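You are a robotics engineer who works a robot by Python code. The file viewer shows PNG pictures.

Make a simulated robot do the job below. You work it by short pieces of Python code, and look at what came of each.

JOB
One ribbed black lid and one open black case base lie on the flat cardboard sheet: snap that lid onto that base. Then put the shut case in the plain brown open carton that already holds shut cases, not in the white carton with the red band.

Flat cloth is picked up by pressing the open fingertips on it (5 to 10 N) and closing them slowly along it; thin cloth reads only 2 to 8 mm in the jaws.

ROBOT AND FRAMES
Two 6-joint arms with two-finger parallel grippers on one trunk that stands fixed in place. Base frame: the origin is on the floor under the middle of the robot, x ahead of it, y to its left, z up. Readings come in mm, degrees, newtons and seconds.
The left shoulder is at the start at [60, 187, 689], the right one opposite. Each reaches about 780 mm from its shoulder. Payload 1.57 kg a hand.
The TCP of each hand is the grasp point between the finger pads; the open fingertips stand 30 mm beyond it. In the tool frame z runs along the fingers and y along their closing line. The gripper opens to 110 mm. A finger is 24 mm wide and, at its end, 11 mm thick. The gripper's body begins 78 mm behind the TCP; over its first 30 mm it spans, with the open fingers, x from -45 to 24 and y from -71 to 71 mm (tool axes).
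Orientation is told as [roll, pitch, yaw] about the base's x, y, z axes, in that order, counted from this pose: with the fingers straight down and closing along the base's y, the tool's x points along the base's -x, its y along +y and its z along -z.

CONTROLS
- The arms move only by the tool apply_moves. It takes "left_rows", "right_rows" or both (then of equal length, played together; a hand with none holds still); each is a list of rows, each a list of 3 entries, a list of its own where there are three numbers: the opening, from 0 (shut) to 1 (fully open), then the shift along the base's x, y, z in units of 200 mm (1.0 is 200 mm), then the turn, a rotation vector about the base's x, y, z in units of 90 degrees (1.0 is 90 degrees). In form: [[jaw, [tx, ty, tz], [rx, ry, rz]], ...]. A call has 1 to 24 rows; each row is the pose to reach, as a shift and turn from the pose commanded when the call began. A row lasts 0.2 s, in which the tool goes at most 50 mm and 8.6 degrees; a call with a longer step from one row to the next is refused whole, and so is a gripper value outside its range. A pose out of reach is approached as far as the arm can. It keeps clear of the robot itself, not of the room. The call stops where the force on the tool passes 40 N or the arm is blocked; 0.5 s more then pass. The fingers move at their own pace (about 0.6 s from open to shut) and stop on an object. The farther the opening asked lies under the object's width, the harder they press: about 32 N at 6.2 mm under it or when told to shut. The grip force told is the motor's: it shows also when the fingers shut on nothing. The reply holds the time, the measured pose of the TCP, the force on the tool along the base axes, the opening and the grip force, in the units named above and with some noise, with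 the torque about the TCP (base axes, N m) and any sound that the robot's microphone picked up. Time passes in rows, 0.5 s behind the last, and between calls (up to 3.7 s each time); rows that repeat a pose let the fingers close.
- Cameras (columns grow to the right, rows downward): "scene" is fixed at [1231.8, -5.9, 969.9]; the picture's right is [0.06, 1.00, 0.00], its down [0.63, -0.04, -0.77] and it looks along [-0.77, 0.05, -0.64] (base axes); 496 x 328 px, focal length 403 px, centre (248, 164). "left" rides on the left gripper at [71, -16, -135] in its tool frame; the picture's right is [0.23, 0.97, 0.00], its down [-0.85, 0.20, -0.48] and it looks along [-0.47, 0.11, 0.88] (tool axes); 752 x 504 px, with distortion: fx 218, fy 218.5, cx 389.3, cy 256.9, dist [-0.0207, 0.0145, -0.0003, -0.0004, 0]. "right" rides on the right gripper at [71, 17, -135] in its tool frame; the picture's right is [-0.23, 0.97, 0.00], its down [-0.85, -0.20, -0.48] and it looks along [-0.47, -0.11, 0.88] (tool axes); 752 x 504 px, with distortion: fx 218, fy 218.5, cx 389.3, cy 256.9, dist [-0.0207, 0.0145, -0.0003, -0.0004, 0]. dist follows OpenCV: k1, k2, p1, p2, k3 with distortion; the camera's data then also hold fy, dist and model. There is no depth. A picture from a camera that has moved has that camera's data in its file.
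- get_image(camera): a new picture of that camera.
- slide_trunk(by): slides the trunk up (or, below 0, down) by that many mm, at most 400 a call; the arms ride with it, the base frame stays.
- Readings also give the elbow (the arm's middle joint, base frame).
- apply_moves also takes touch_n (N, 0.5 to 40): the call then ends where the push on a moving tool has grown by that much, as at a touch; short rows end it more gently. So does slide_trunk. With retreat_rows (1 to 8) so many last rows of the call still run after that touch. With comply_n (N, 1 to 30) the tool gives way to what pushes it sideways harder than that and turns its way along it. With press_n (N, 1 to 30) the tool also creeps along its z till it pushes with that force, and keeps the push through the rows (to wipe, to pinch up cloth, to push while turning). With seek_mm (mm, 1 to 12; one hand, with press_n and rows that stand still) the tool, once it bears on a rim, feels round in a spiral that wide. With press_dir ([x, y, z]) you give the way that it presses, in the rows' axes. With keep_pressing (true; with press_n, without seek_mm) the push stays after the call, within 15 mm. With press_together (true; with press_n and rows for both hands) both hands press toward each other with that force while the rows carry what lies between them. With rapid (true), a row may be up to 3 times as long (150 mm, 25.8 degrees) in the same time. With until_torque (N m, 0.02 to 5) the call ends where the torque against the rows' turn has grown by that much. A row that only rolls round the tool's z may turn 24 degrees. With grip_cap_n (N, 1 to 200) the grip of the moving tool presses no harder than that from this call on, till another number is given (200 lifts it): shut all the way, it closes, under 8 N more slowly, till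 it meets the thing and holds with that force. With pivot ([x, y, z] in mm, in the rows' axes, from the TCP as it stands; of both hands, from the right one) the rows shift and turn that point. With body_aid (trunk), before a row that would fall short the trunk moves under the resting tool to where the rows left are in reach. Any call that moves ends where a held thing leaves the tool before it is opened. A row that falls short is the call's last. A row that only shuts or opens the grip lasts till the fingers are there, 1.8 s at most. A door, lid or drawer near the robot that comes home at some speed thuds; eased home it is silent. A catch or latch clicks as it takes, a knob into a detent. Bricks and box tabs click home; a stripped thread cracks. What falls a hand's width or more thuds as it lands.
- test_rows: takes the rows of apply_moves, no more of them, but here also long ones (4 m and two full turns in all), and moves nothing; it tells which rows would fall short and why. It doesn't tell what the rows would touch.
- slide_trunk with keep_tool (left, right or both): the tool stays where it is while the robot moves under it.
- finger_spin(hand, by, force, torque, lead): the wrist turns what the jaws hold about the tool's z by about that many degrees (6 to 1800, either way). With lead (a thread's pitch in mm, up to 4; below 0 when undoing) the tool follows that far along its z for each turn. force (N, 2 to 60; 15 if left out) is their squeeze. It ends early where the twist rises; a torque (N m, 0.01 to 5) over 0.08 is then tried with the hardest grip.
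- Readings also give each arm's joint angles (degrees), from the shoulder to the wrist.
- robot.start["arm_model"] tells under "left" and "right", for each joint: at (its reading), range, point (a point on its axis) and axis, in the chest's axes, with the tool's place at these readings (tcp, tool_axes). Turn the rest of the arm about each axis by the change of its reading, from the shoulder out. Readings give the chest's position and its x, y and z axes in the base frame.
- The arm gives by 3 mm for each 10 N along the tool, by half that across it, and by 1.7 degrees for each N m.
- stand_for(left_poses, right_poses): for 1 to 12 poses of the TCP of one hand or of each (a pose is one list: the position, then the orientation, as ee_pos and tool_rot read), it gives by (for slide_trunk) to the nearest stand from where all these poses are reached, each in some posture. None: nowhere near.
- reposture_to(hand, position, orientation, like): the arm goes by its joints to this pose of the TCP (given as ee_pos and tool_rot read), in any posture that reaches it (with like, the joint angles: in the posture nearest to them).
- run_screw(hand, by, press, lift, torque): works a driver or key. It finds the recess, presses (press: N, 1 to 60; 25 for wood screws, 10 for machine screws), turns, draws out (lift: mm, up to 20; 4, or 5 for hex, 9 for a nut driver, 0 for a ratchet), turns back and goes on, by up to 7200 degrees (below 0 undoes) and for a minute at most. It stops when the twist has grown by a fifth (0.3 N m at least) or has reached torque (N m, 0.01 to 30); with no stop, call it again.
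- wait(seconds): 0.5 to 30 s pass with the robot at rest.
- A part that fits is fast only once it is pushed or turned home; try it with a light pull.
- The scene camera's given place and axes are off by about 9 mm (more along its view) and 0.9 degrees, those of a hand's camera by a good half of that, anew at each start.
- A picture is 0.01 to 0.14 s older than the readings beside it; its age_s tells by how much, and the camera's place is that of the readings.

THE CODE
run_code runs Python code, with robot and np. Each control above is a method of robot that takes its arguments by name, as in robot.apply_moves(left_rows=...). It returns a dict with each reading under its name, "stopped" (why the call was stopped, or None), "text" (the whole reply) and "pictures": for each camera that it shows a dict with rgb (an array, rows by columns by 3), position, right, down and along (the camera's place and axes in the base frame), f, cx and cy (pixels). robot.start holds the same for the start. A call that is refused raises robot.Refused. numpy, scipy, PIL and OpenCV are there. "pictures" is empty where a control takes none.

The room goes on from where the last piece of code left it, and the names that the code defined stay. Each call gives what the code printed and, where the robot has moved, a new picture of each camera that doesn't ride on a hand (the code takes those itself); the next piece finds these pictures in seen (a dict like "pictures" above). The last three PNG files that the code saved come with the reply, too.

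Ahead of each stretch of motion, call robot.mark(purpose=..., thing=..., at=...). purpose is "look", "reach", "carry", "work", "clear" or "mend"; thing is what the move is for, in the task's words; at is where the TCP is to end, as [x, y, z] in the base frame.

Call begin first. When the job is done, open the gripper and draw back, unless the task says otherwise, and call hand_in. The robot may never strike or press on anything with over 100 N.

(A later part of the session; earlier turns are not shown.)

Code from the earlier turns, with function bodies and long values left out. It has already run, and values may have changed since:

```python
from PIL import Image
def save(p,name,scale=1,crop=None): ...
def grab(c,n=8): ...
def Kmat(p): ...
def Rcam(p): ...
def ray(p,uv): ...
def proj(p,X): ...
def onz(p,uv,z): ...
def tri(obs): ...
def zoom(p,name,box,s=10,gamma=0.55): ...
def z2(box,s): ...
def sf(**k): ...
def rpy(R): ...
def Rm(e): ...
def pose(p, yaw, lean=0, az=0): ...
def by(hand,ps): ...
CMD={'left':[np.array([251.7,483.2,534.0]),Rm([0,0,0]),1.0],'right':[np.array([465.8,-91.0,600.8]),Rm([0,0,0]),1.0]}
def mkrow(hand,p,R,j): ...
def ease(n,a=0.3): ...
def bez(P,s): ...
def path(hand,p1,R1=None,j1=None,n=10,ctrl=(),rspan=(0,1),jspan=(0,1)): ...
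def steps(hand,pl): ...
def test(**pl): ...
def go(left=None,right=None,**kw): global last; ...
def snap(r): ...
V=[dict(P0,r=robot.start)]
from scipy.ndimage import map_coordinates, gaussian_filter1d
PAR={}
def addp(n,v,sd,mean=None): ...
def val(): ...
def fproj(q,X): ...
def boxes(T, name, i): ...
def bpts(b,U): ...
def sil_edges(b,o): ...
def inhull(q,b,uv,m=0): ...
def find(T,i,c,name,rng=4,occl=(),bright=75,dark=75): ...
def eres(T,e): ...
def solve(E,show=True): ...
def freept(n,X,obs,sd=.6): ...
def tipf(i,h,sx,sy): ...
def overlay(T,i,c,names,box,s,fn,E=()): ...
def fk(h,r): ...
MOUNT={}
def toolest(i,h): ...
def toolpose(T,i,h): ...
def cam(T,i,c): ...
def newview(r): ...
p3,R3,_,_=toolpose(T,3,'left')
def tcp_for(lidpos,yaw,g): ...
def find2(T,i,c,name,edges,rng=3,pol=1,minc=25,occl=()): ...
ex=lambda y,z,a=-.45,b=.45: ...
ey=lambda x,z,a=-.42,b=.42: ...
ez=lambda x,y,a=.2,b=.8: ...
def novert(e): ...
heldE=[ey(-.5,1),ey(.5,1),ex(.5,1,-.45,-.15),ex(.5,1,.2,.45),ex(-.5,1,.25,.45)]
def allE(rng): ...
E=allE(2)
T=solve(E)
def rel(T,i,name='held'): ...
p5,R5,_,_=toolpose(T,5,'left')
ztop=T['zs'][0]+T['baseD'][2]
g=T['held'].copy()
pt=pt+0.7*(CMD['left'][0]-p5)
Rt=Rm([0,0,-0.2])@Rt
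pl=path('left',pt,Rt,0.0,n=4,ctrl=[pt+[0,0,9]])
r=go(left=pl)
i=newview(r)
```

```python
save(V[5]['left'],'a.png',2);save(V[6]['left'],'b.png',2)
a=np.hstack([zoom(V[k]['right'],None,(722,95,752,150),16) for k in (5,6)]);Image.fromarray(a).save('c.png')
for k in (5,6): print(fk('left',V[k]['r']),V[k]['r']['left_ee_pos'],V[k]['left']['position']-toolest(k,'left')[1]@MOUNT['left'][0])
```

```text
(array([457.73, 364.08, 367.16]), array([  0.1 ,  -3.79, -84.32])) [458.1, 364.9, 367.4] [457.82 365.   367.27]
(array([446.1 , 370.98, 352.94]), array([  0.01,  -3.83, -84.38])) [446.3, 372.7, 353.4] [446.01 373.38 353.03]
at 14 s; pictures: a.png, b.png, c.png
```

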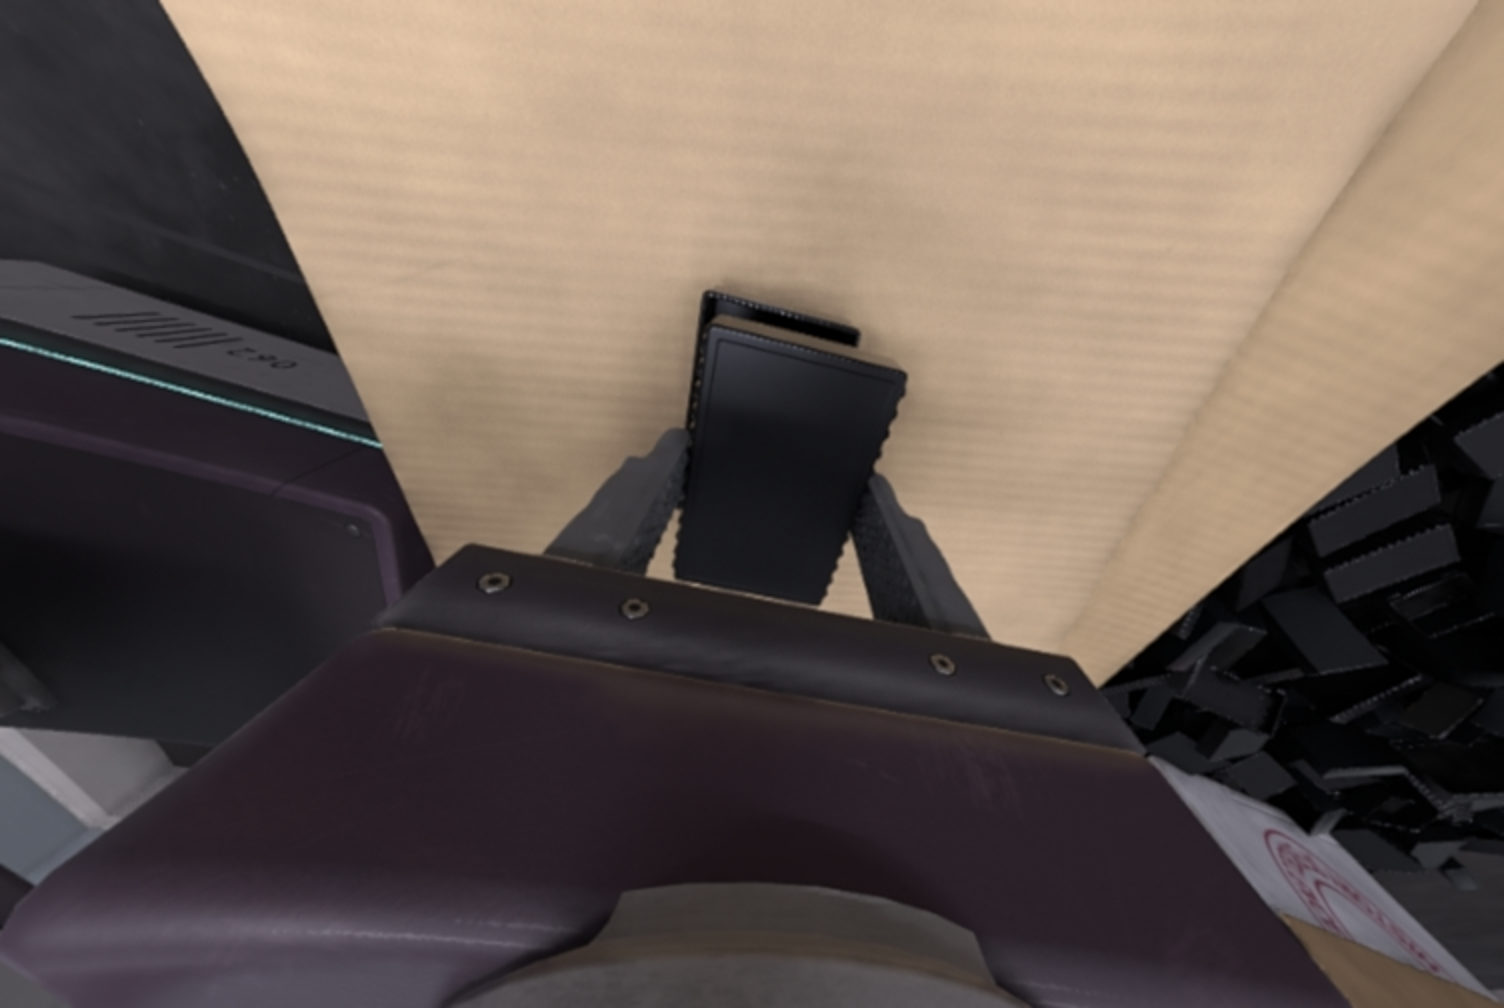

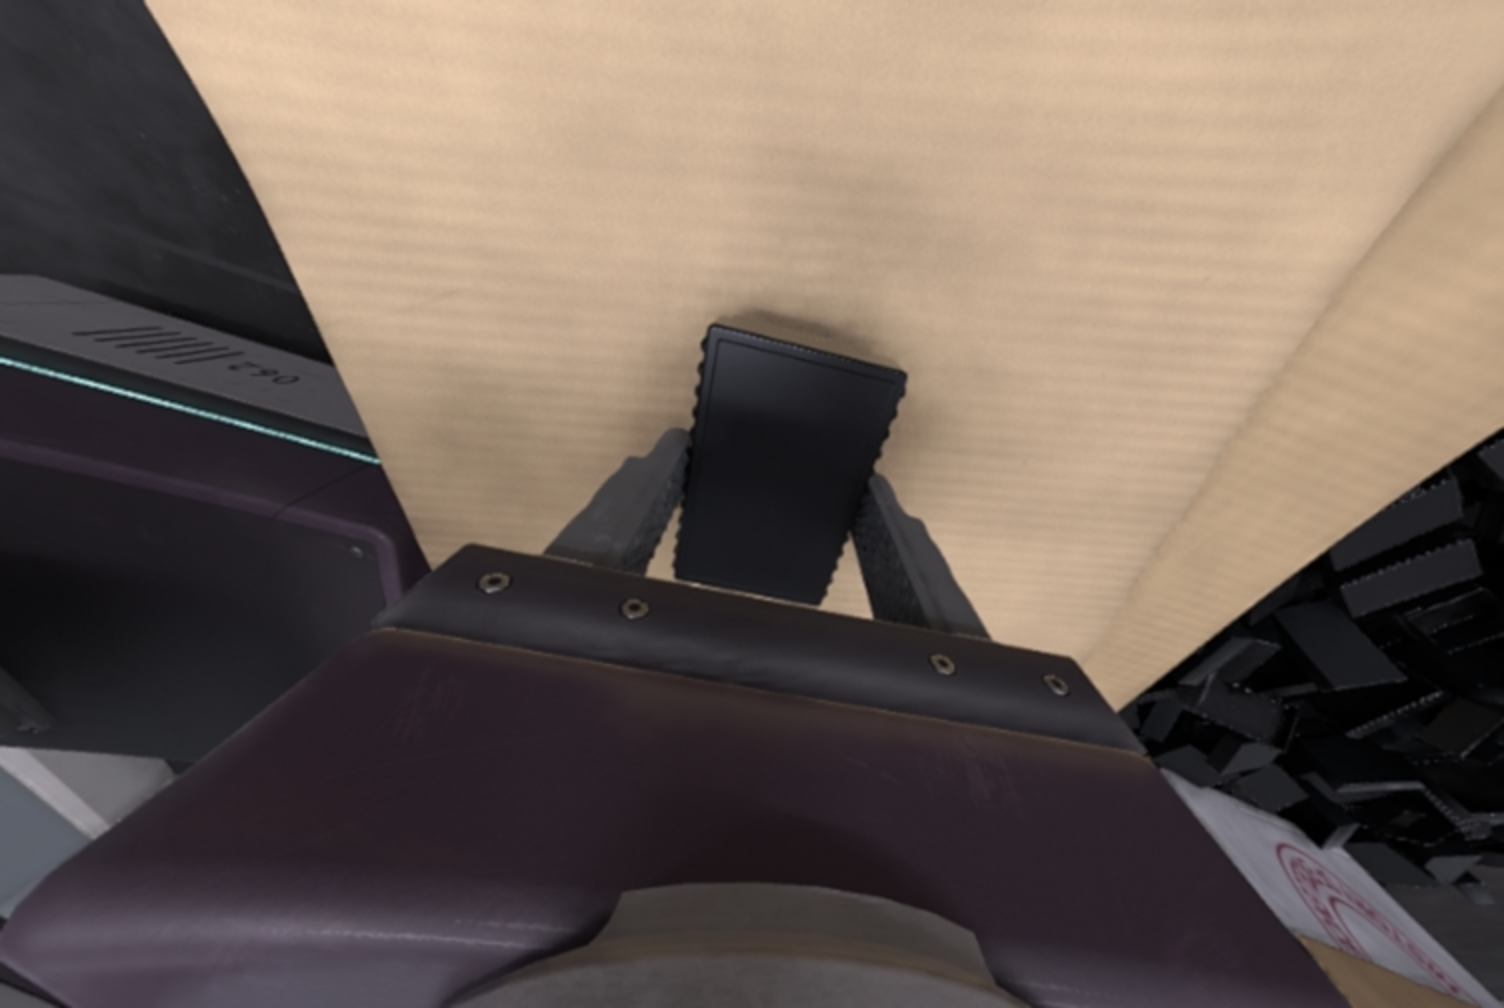

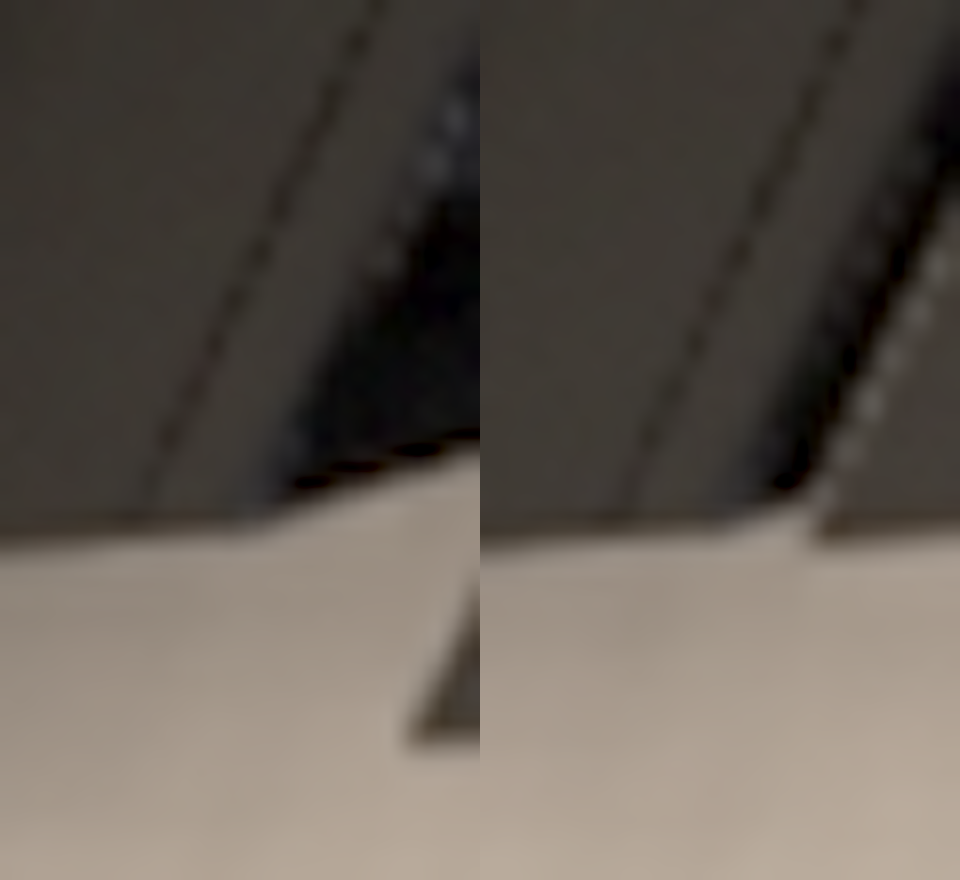

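```python
addp('rib',0.9,0.6)
_boxes0=boxes
def boxes(T,name,i):
    if name.endswith('B'):
        o,R,D=_boxes0(T,name[:-1],i);return o,R,D-np.array([0,2*T['rib'][0],0])
    return _boxes0(T,name,i)
# right hand stood still for views 5 and 6: share its pose
V[6]['estright']=toolest(5,'right')
_tp=toolpose
def toolpose(T,i,h): return _tp(T,5 if (h=='right' and i==6) else i,h)
def allE2(rng):
    T=val();E=allE(2)
    E=[e for e in E if not(e['i']==1 and e['name']=='base')]
    E.append(find2(T,1,'right','base',[ey(-.5,0,-.45,0),ez(-.5,-.5,.1,.75),ex(-.5,1,-.48,-.4)],2,minc=15))
    E.append(find2(T,5,'right','base',[ey(-.5,0,-.45,-.2),ez(-.5,-.5,.1,.75),ex(-.5,1,-.48,-.4)],2,minc=10))
    E.append(find2(T,5,'right','heldB',[ey(.5,0,.4,.48)],rng+1,minc=15))
    E.append(find2(T,6,'right','heldB',[ez(.5,.5,.15,.45)],2,minc=15))
    E.append(find2(T,6,'right','heldB',[ey(.5,0,.25,.45)],rng,pol=-1,minc=6))
    E.append(find2(T,6,'scene','held',[ex(-.5,1,.2,.45),ex(-.5,1,-.27,-.15),ey(-.5,1,0,.45),ex(.5,0,-.49,-.47)],2))
    for k in (5,6): E.append(find2(T,k,'scene','heldB',[ez(.5,-.5),ez(-.5,.5)],2))
    for k,c,ed in [(0,'scene',[ez(-.5,-.5),ez(.5,.5)]),(0,'right',[ez(.5,-.5)]),(1,'right',[ez(.5,-.5)])]: E.append(find2(T,k,c,'lidB',ed,2))
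    E.append(find2(T,6,'left','held',heldE+[ex(-.5,1,-.45,-.15)],2,minc=15))
    E.append(find2(T,6,'left','heldB',[ex(-.5,1,-.48,-.465),ex(.5,1,-.48,-.465)],2,minc=15))
    return E
E=allE2(3);T=solve(E,False);E=allE2(2);T=solve(E)
print(rel(T,5),rel(T,6))
i=6
overlay(T,i,'left',['heldB','base'],(320,135,470,310),7,'a.png',E);overlay(T,i,'right',['heldB','base'],(692,80,752,150),14,'b.png',E);overlay(T,i,'scene',['heldB','base'],(345,130,415,185),16,'c.png',E)
```

```text
c_scene [ 4.08  1.65 14.25 -0.39  0.01 -0.41] +- [2.66 3.26 6.38 0.2  0.16 0.15]
c_left [ 1.67  1.85 -1.58  0.55 -0.08  0.01] +- [0.47 0.55 0.86 0.14 0.12 0.11]
c_right [-4.44  0.64  0.85  0.27 -0.11 -0.05] +- [0.57 0.64 1.6  0.13 0.14 0.1 ]
b_scene [-0.17] +- [0.07]
b_left [0.06] +- [0.09]
b_right [-0.14] +- [0.07]
zs [286.77] +- [0.72]
lid [590.61 214.63  -0.24] +- [0.48 0.42 0.14]
lidD [106.61  67.64  20.53] +- [0.39 0.3  0.4 ]
base [447.11 372.12  95.74] +- [0.47 0.45 0.13]
baseD [99.64 62.78 28.78] +- [0.38 0.2  0.34]
v0left [-0.63 -0.4  -0.72 -0.02  0.1   0.03] +- [0.6  0.59 0.65 0.09 0.09 0.09]
v0right [-0.12 -0.04 -0.43 -0.01 -0.03  0.07] +- [0.57 0.56 0.59 0.07 0.08 0.07]
v1left [-0.32  0.26  0.07  0.02  0.01  0.01] +- [0.61 0.61 0.68 0.1  0.1  0.1 ]
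v1right [ 0.14  0.09  0.24  0.04  0.01 -0.03] +- [0.56 0.54 0.6  0.08 0.08 0.08]
v2left [ 0.43 -0.29 -0.45 -0.06  0.    0.27] +- [0.42 0.43 0.42 0.09 0.09 0.07]
v2right [-0.48 -0.16  0.09 -0.04  0.04 -0.02] +- [0.6  0.61 0.68 0.09 0.09 0.1 ]
shA [354.27 -62.01 283.22] +- [1.06 0.93 1.75]
shB [760.63  46.71 286.41] +- [1.47 1.21 1.84]
shC [203.2  497.71 286.8 ] +- [0.85 0.9  2.4 ]
bxC [357.17 611.37 283.91] +- [1.23 1.19 1.8 ]
ca1 [ 502.5  -378.81  243.17] +- [1.55 2.52 2.54]
ca2 [ 776.88 -358.27  242.59] +- [2.5  2.81 3.43]
cs1 [ 567.58 -198.68   32.99] +- [1.74 2.01 3.45]
cs2 [559.8  -88.95  33.42] +- [1.62 1.73 3.33]
tip [11.07 29.24  0.21] +- [0.23 0.62 0.28]
f_scene [0.01] +- [0.01]
f_left [-0.] +- [0.]
f_right [0.] +- [0.]
v3left [-0.04  0.11  0.48  0.06  0.   -0.37] +- [0.43 0.42 0.43 0.09 0.08 0.07]
v3right [ 0.  0.  0.  0.  0. -0.] +- [0.7 0.7 0.7 0.1 0.1 0.1]
v4left [-0.  0.  0. -0.  0. -0.] +- [0.7 0.7 0.7 0.1 0.1 0.1]
v4right [ 0. -0.  0.  0. -0.  0.] +- [0.7 0.7 0.7 0.1 0.1 0.1]
held [ -3.14  -0.18 -33.43   0.24   4.15  -0.12] +- [0.36 0.23 0.6  0.23 0.18 0.13]
v5left [ 0.57  0.15  0.63 -0.02 -0.02  0.03] +- [0.46 0.48 0.49 0.1  0.1  0.09]
v5right [ 0.03  0.04 -0.02  0.01  0.   -0.01] +- [0.59 0.65 0.63 0.08 0.1  0.08]
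v6left [ 0.46  0.17  0.21  0.   -0.01  0.01] +- [0.51 0.53 0.48 0.1  0.1  0.1 ]
v6right [0. 0. 0. 0. 0. 0.] +- [0.7 0.7 0.7 0.1 0.1 0.1]
rib [0.75] +- [0.23]
0 scene lid 99 0.13 | 0 right lid 131 0.13 | 1 right lid 166 0.11 | 0 scene base 98 0.14 | 0 right base 199 0.14 | 2 left base 214 0.17 | 0 left base 37 0.16 | 3 left base 78 0.36 | 2 left lid 185 0.24 | 3 left lid 183 0.25 | 5 left held 167 0.15 | 5 left held 36 0.05 | 5 left base 94 0.05 | 5 scene held 20 0.15 | 1 right base 45 0.13 | 5 right base 35 0.11 | 5 right heldB 3 0.65 | 6 right heldB 4 0.16 | 6 right heldB 11 0.04 | 6 scene held 19 0.14 | 5 scene heldB 6 0.24 | 6 scene heldB 6 0.14 | 0 scene lidB 5 0.08 | 0 right lidB 3 0.34 | 1 right lidB 4 0.55 | 6 left held 203 0.16 | 6 left heldB 4 0.16 | 
0 scene [-0.2   0.25] | 0 right [-0.36 -0.05] | 0 left [-0.01  0.74] | 2 right [ 0.11 -0.42] | 0 scene [-0.02  0.  ] | 0 right [ 0.03 -0.01] | 0 scene [1.11 0.07] | 0 left [-0.42  0.12] | 1 left [ 0.08 -0.22] | 0 scene [-0.33  0.11] | 0 left [-0.18  0.08] | 1 left [0.32 0.05] | 0 scene [-0.19 -0.08] | 0 right [ 0.29 -0.07] | 2 right [-0.07 -0.01] | 0 scene [0.18 0.07] | 0 right [-0.28  0.11] | 0 scene [-0.07 -0.  ] | 0 right [0.36 0.02] | 2 right [-0.21 -0.04] | 0 scene [ 0.23 -0.01] | 0 right [ 0.36 -0.03] | 2 right [-0.79  0.09] | 2 left [-0.07 -0.03] | 2 left [-0.15  0.04] | 2 left [-0.38 -0.42] | 2 left [ 0.04 -0.2 ] | 0 right [-0.26  0.21] | 0 right [0.22 0.06] | 
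(array([11.13, -6.42, 18.8 ]), array([ 0.34,  0.35, -0.09])) (array([-0.8 ,  1.27,  4.23]), array([ 0.22,  0.31, -0.24]))
at 14 s; pictures: a.png, b.png, c.png
```

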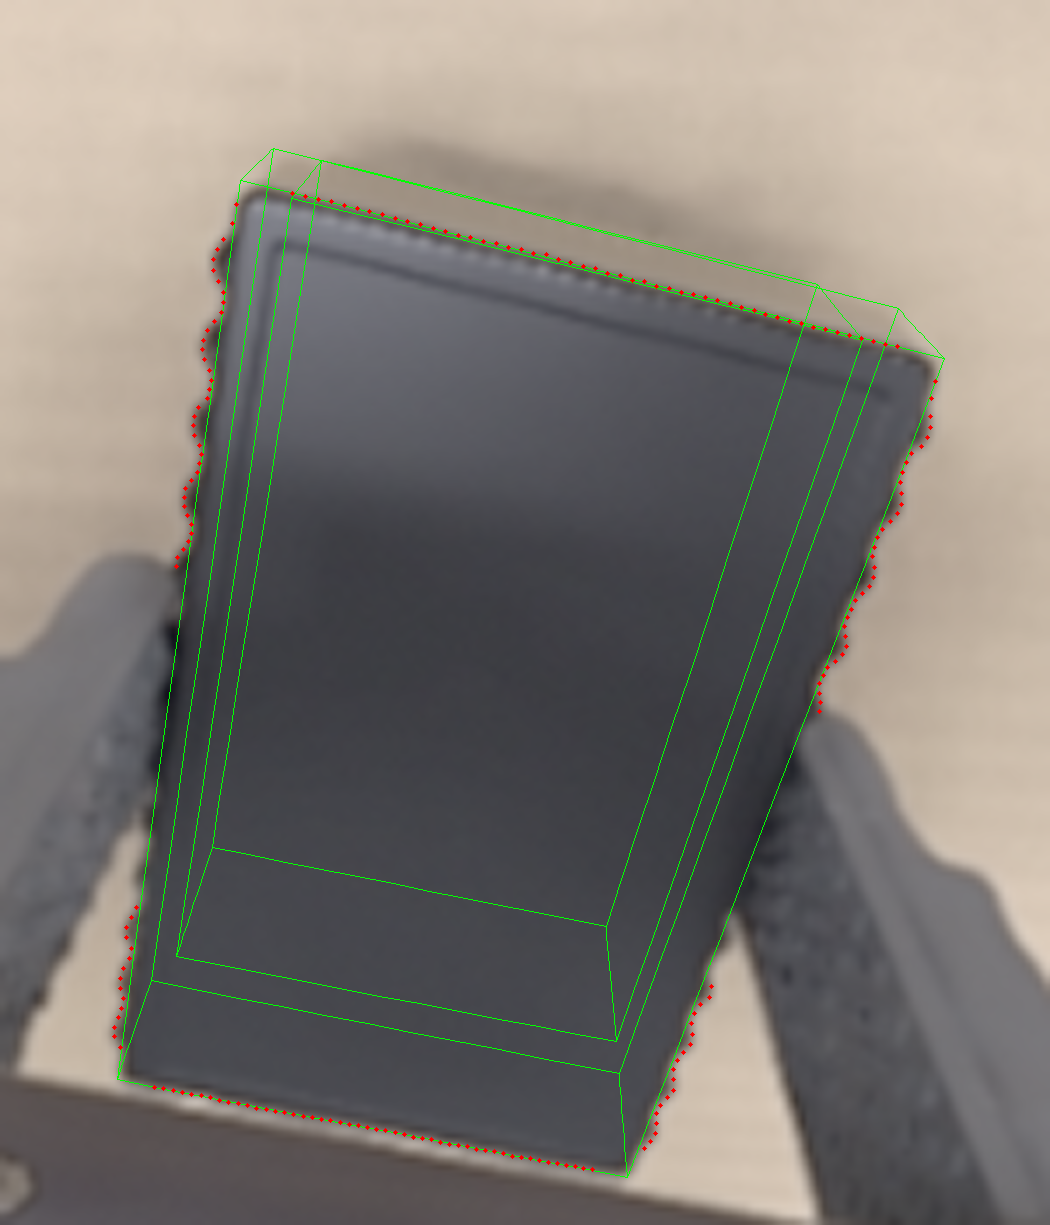

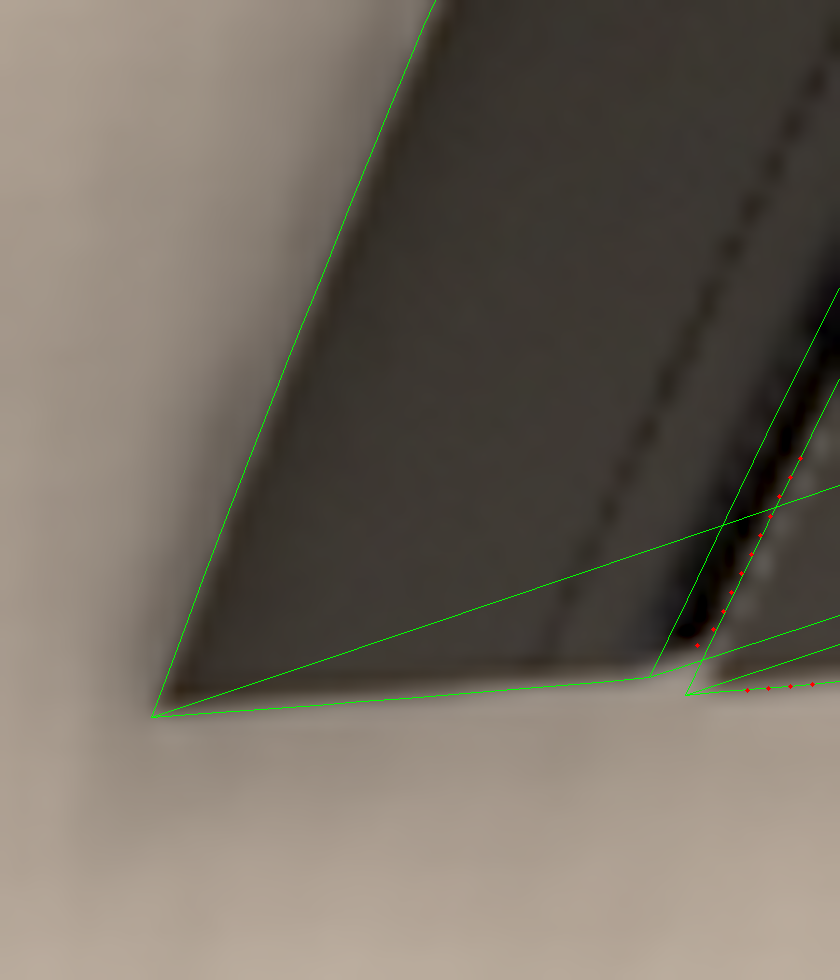

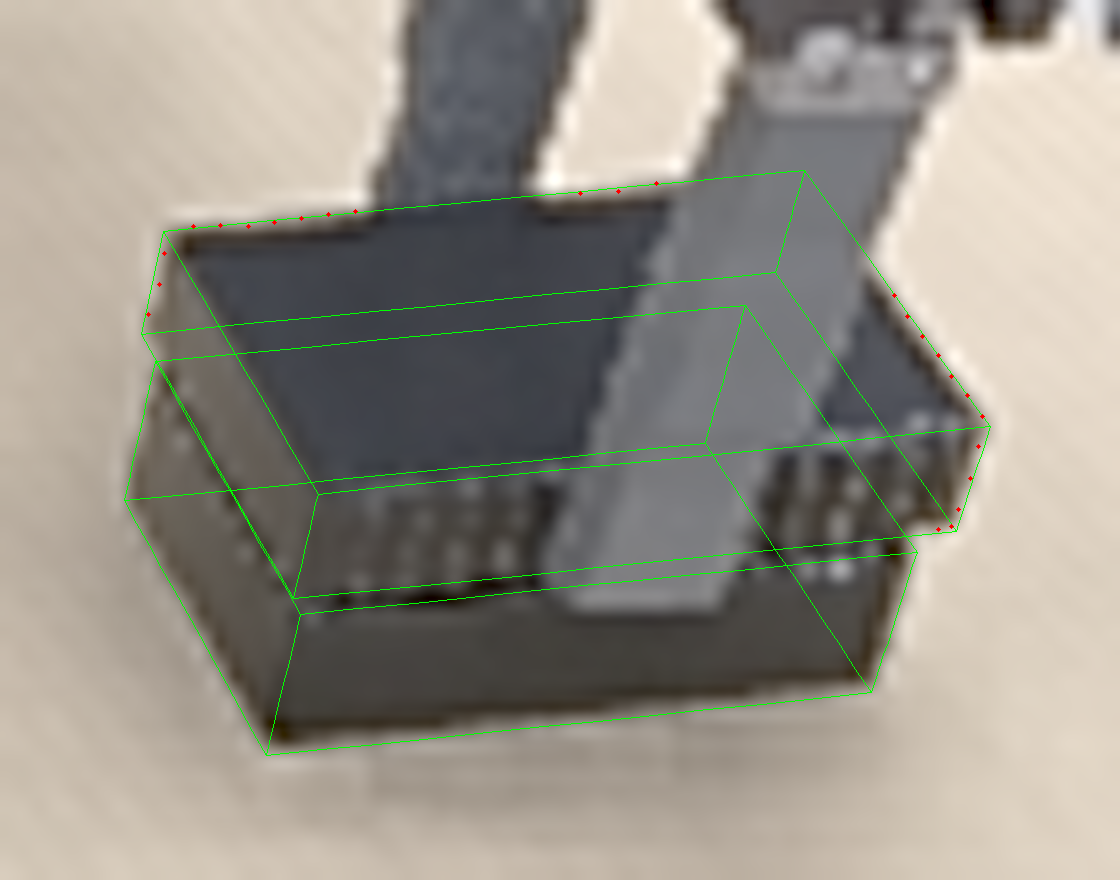

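```python
p0,R0,_=CMD['left'];R1=Rm([0,0,0.25])@R0
robot.mark(purpose='work',thing='ribbed black lid onto the open black case base',at=[447.5,371,331])
pl=[(p0+[0.8,-1.1,-dz],R1,0.0) for dz in (1,2.5,4,6,8,10,12,14,16,18,20,22,24,26)]
r=go(left=pl,touch_n=6); i=newview(r)
print(rel(val(),i))
overlay(T,i,'left',['heldB','base'],(320,135,470,310),6,'a.png');overlay(val(),i,'right',['heldB','base'],(692,80,752,150),14,'b.png');overlay(val(),i,'scene',['heldB','base'],(345,130,415,185),16,'c.png')
```

```text
time: 15.6
left_ee_pos: [448.1, 370.2, 347.1]
left_tool_rot: [-0.2, -3.7, -84.2]
left_wrist_force: [0.0, -0.9, 1.9]
left_ft_torque: [0.08, 0.0, -0.02]
left_finger_gap: 69.0
left_gripper_force: 31.8
left_joint angles: [27.0, 48.3, 0.0, 87.6, 4.7, 45.6, -114.5]
left_elbow: [273.2, 295.2, 749.1]
right_ee_pos: [465.0, -91.2, 492.9]
right_tool_rot: [-0.2, 0.1, 0.1]
right_wrist_force: [-0.6, 0.5, 0.3]
right_ft_torque: [0.01, 0.0, -0.01]
right_finger_gap: 110.2
right_gripper_force: 0.0
right_joint angles: [-13.4, 30.4, 0.0, 84.5, -0.1, 65.1, 13.4]
right_elbow: [226.2, -148.2, 815.5]
left joints allow a turn about the tool's z of: [50.0, -280.0]
trunk travel left (down, up): [-112.0, 878.0]
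chest position: [1.2, 0.6, 582.2]
chest axes: [[1.0, 0.0, -0.0015], [0.0, 1.0, -0.0007], [0.0015, 0.0007, 1.0]]
stopped in row 7 (left hand): the force on the tool changed by as much as was asked; the commanded pose now lies on the row's line, as far along as the tool got
(array([ 0.72, -1.07, -1.49]), array([ 0.05,  0.49, -0.04]))
at 16 s; pictures: scene, a.png, b.png, c.png
```

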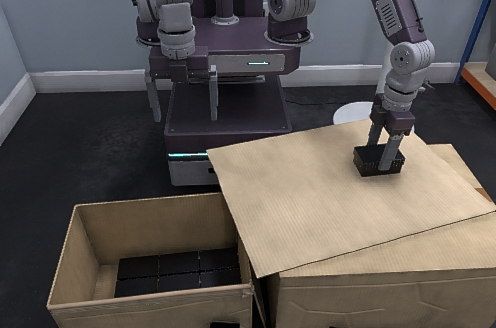

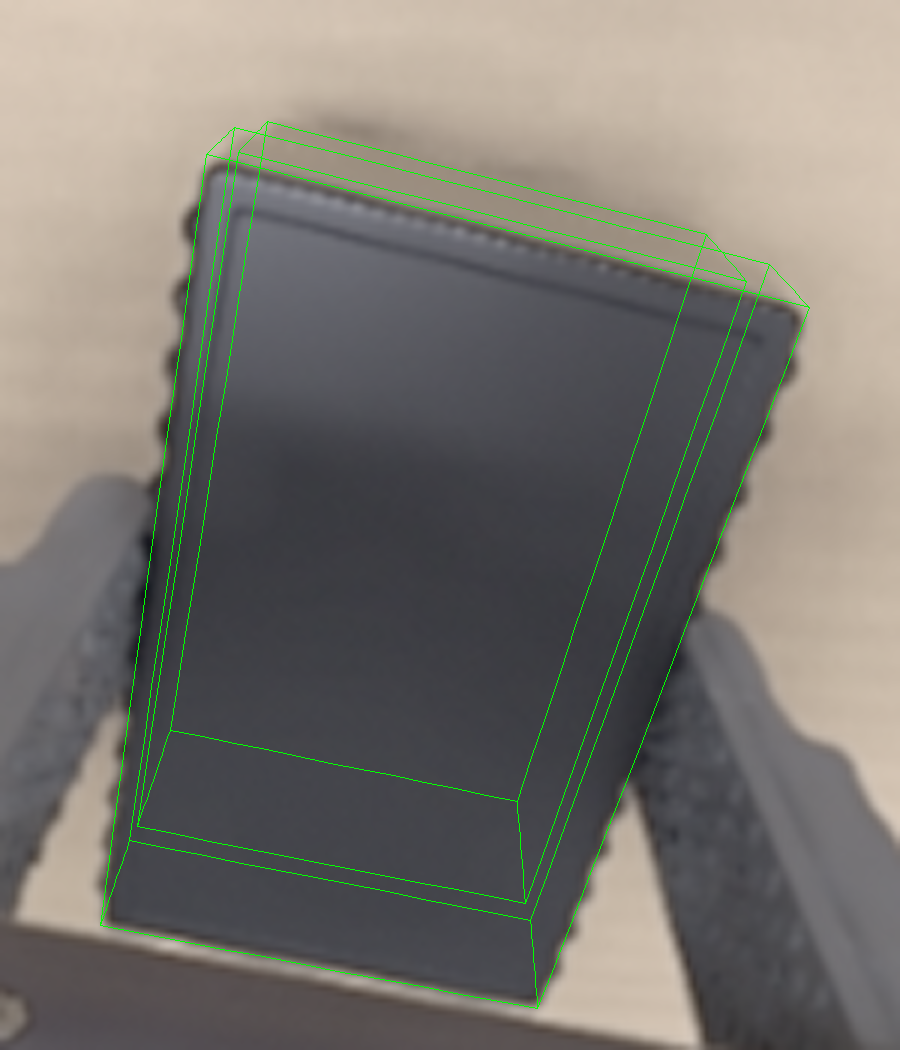

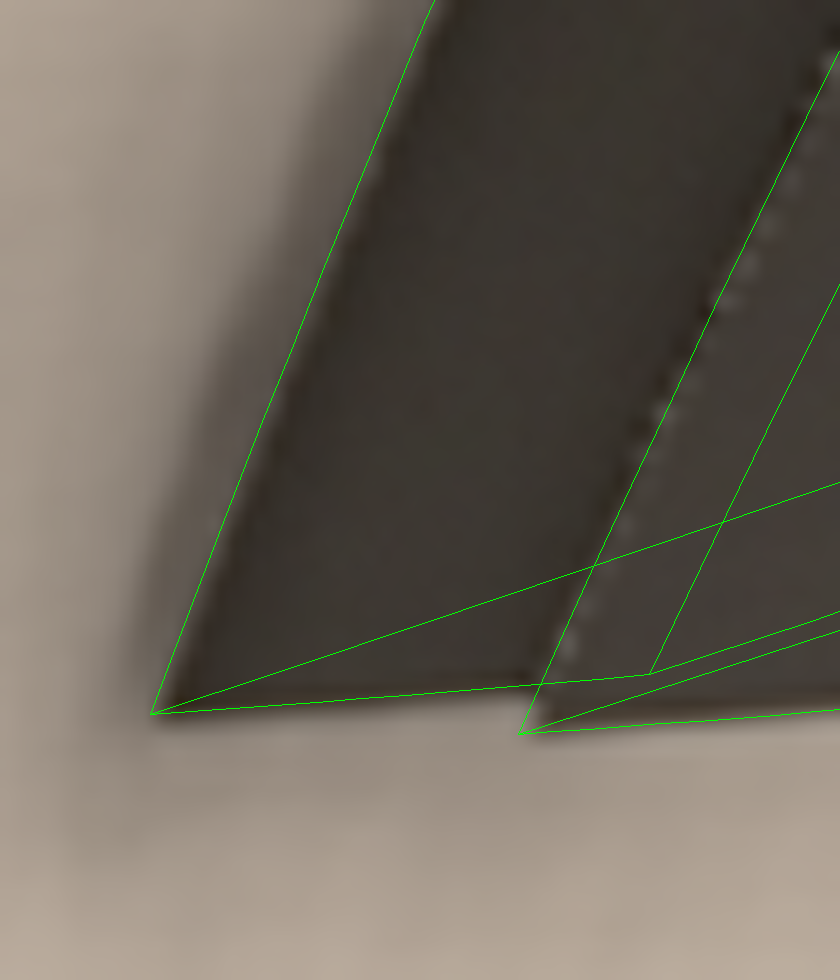

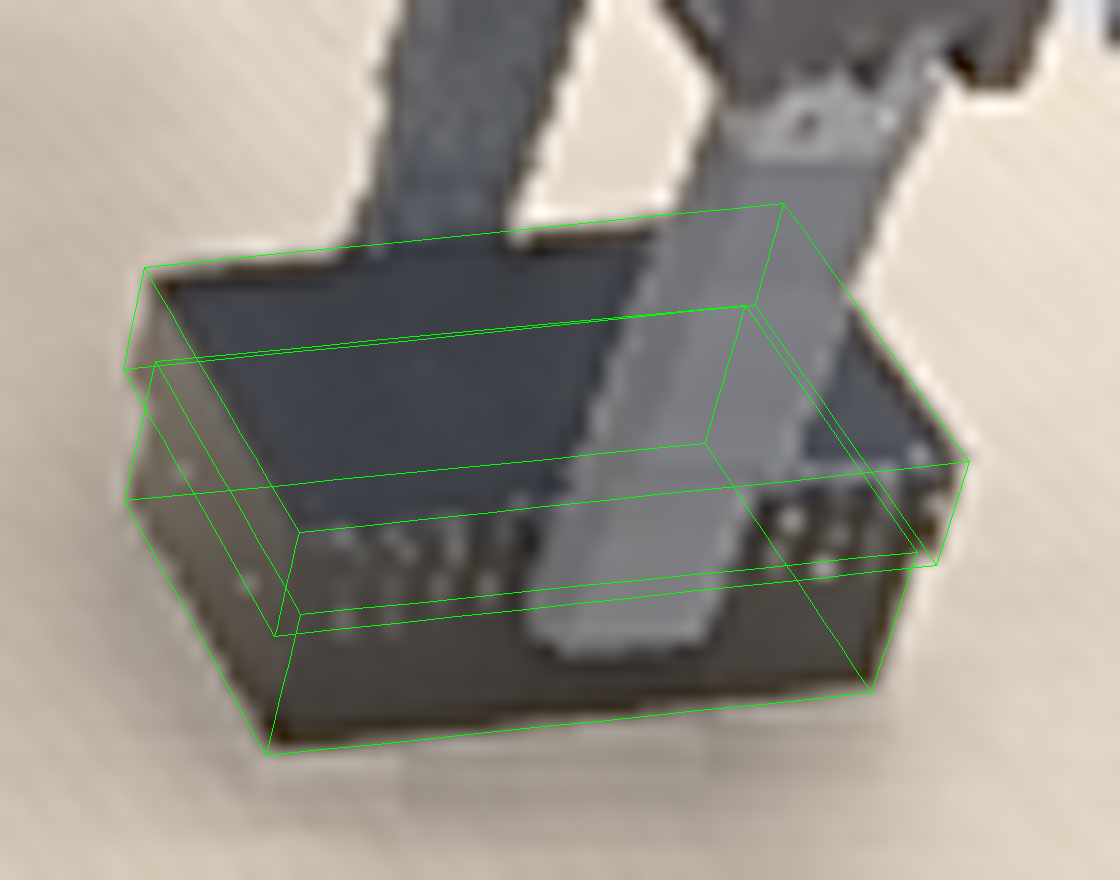

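```python
r=robot.wait(seconds=0.6);print(r['text'])
k=7;print(fk('left',V[k]['r']),V[k]['r']['left_ee_pos'],V[k]['left']['position']-toolest(k,'left')[1]@MOUNT['left'][0])
a=np.vstack([zoom(V[k]['left'],None,(340,145,465,200),10,1.0) for k in (6,7)]);Image.fromarray(np.clip((a.astype(float)-20)*1.8,0,255).astype(np.uint8)).save('c.png')
a=np.hstack([zoom(V[k]['right'],None,(696,95,752,145),12) for k in (6,7)]);Image.fromarray(a).save('b.png')
```

```text
time: 16.1
left_ee_pos: [448.2, 370.3, 347.1]
left_tool_rot: [-0.2, -3.7, -84.2]
left_wrist_force: [0.1, 0.4, 0.8]
left_mean force: [-0.55, -0.29, 1.29]
left_ft_torque: [0.06, -0.02, 0.0]
left_finger_gap: 69.0
left_gripper_force: 32.0
left_joint angles: [27.0, 48.4, 0.0, 87.5, 4.7, 45.6, -114.5]
left_elbow: [273.2, 295.2, 749.1]
right_ee_pos: [465.0, -91.2, 492.9]
right_tool_rot: [-0.2, 0.1, 0.1]
right_wrist_force: [-0.3, -0.3, 0.7]
right_mean force: [-0.2, -0.25, -0.03]
right_ft_torque: [0.0, 0.03, 0.0]
right_finger_gap: 110.2
right_gripper_force: 0.1
right_joint angles: [-13.4, 30.4, 0.0, 84.6, -0.1, 65.1, 13.4]
right_elbow: [226.2, -148.2, 815.5]
trunk travel left (down, up): [-112.0, 878.0]
chest position: [1.2, 0.7, 582.3]
chest axes: [[1.0, 0.0, -0.0015], [0.0, 1.0, -0.0008], [0.0015, 0.0008, 1.0]]
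(array([448.57, 369.12, 347.83]), array([ -0.12,  -3.61, -84.16])) [448.1, 370.2, 347.1] [448.01 370.94 347.94]
at 16 s; pictures: scene, c.png, b.png
```

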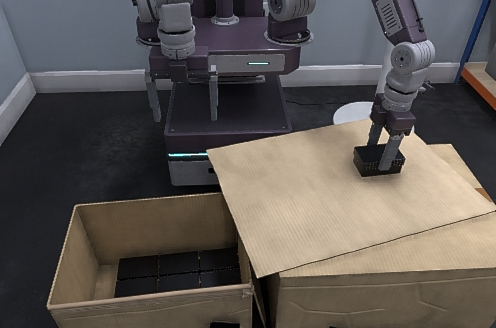

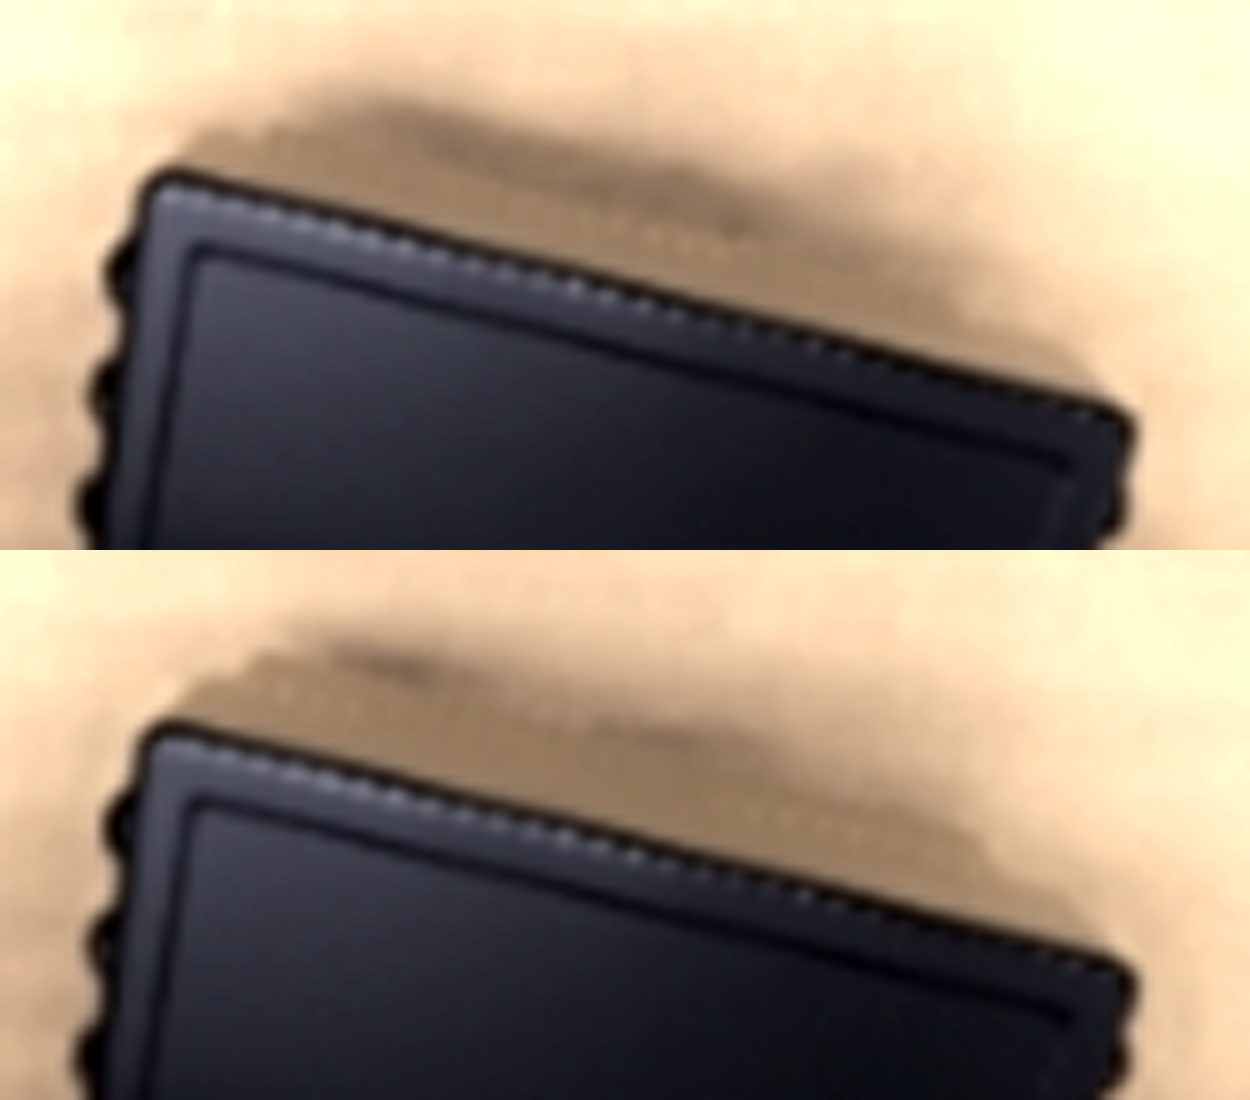

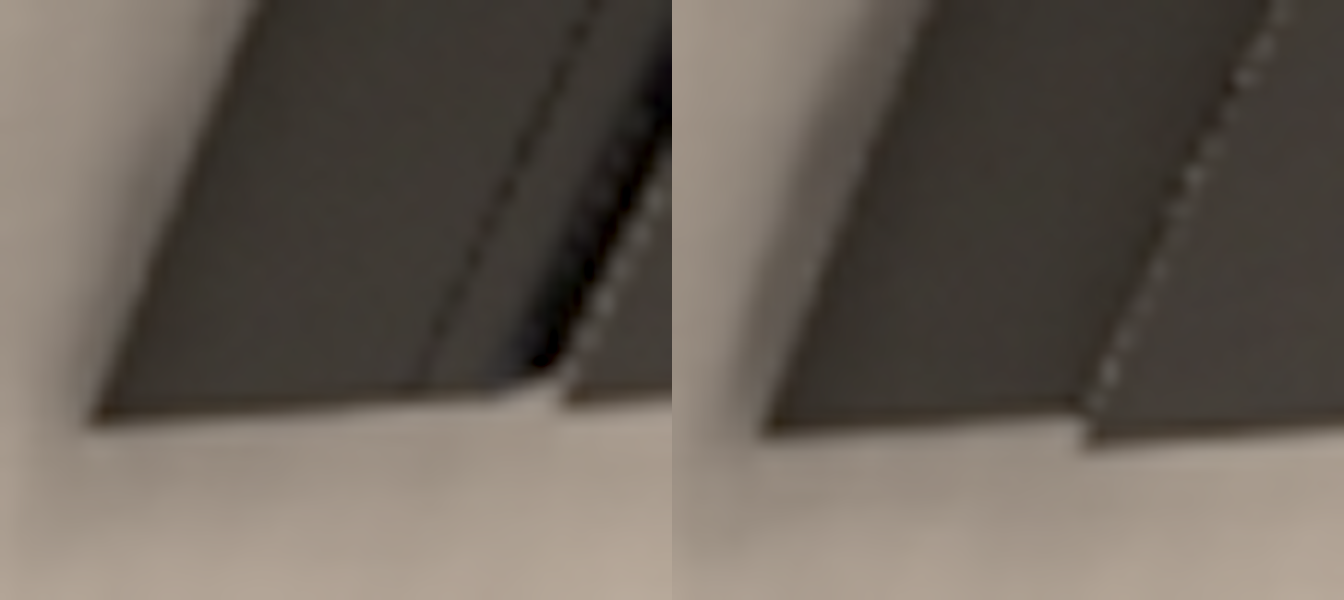

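```python
p0,R0,_=CMD['left']
R1=Rm([-0.25,0,0])@R0
pl=[(p0+[0,0.9,0.2],R1,0.0)]+[(p0+[0,1.2,-dz],R1,0.0) for dz in (0.5,1.5,3,4.5,6,8,10,12,14,16,18,20,22)]
r=go(left=pl,touch_n=12); i=newview(r)
print(rel(val(),i))
overlay(val(),i,'left',['heldB','base'],(320,135,470,310),6,'a.png');overlay(val(),i,'right',['heldB','base'],(692,80,752,150),14,'b.png');overlay(val(),i,'scene',['heldB','base'],(345,130,415,185),16,'c.png')
```

```text
time: 19.2
left_ee_pos: [448.4, 370.6, 337.1]
left_tool_rot: [-0.2, -3.7, -84.2]
left_wrist_force: [0.9, -1.1, 2.3]
left_ft_torque: [0.15, -0.01, -0.05]
left_finger_gap: 69.0
left_gripper_force: 32.1
left_joint angles: [27.2, 49.7, 0.0, 87.7, 5.0, 44.0, -115.0]
left_elbow: [273.4, 296.7, 744.2]
right_ee_pos: [465.0, -91.1, 493.0]
right_tool_rot: [-0.2, 0.1, 0.1]
right_wrist_force: [-1.3, -0.1, 0.4]
right_ft_torque: [0.0, -0.03, 0.01]
right_finger_gap: 110.2
right_gripper_force: 0.1
right_joint angles: [-13.4, 30.4, 0.0, 84.5, -0.1, 65.1, 13.4]
right_elbow: [226.2, -148.2, 815.5]
left joints allow a turn about the tool's z of: [50.0, -280.0]
trunk travel left (down, up): [-112.0, 878.0]
chest position: [1.1, 0.6, 582.2]
chest axes: [[1.0, 0.0001, -0.0014], [-0.0001, 1.0, -0.0005], [0.0014, 0.0005, 1.0]]
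stopped in row 13 (left hand): the force on the tool changed by as much as was asked; the commanded pose now lies on the row's line, as far along as the tool got
(array([  0.67,  -0.51, -11.69]), array([ 0.15,  0.42, -0.07]))
at 19 s; pictures: scene, a.png, b.png, c.png
```

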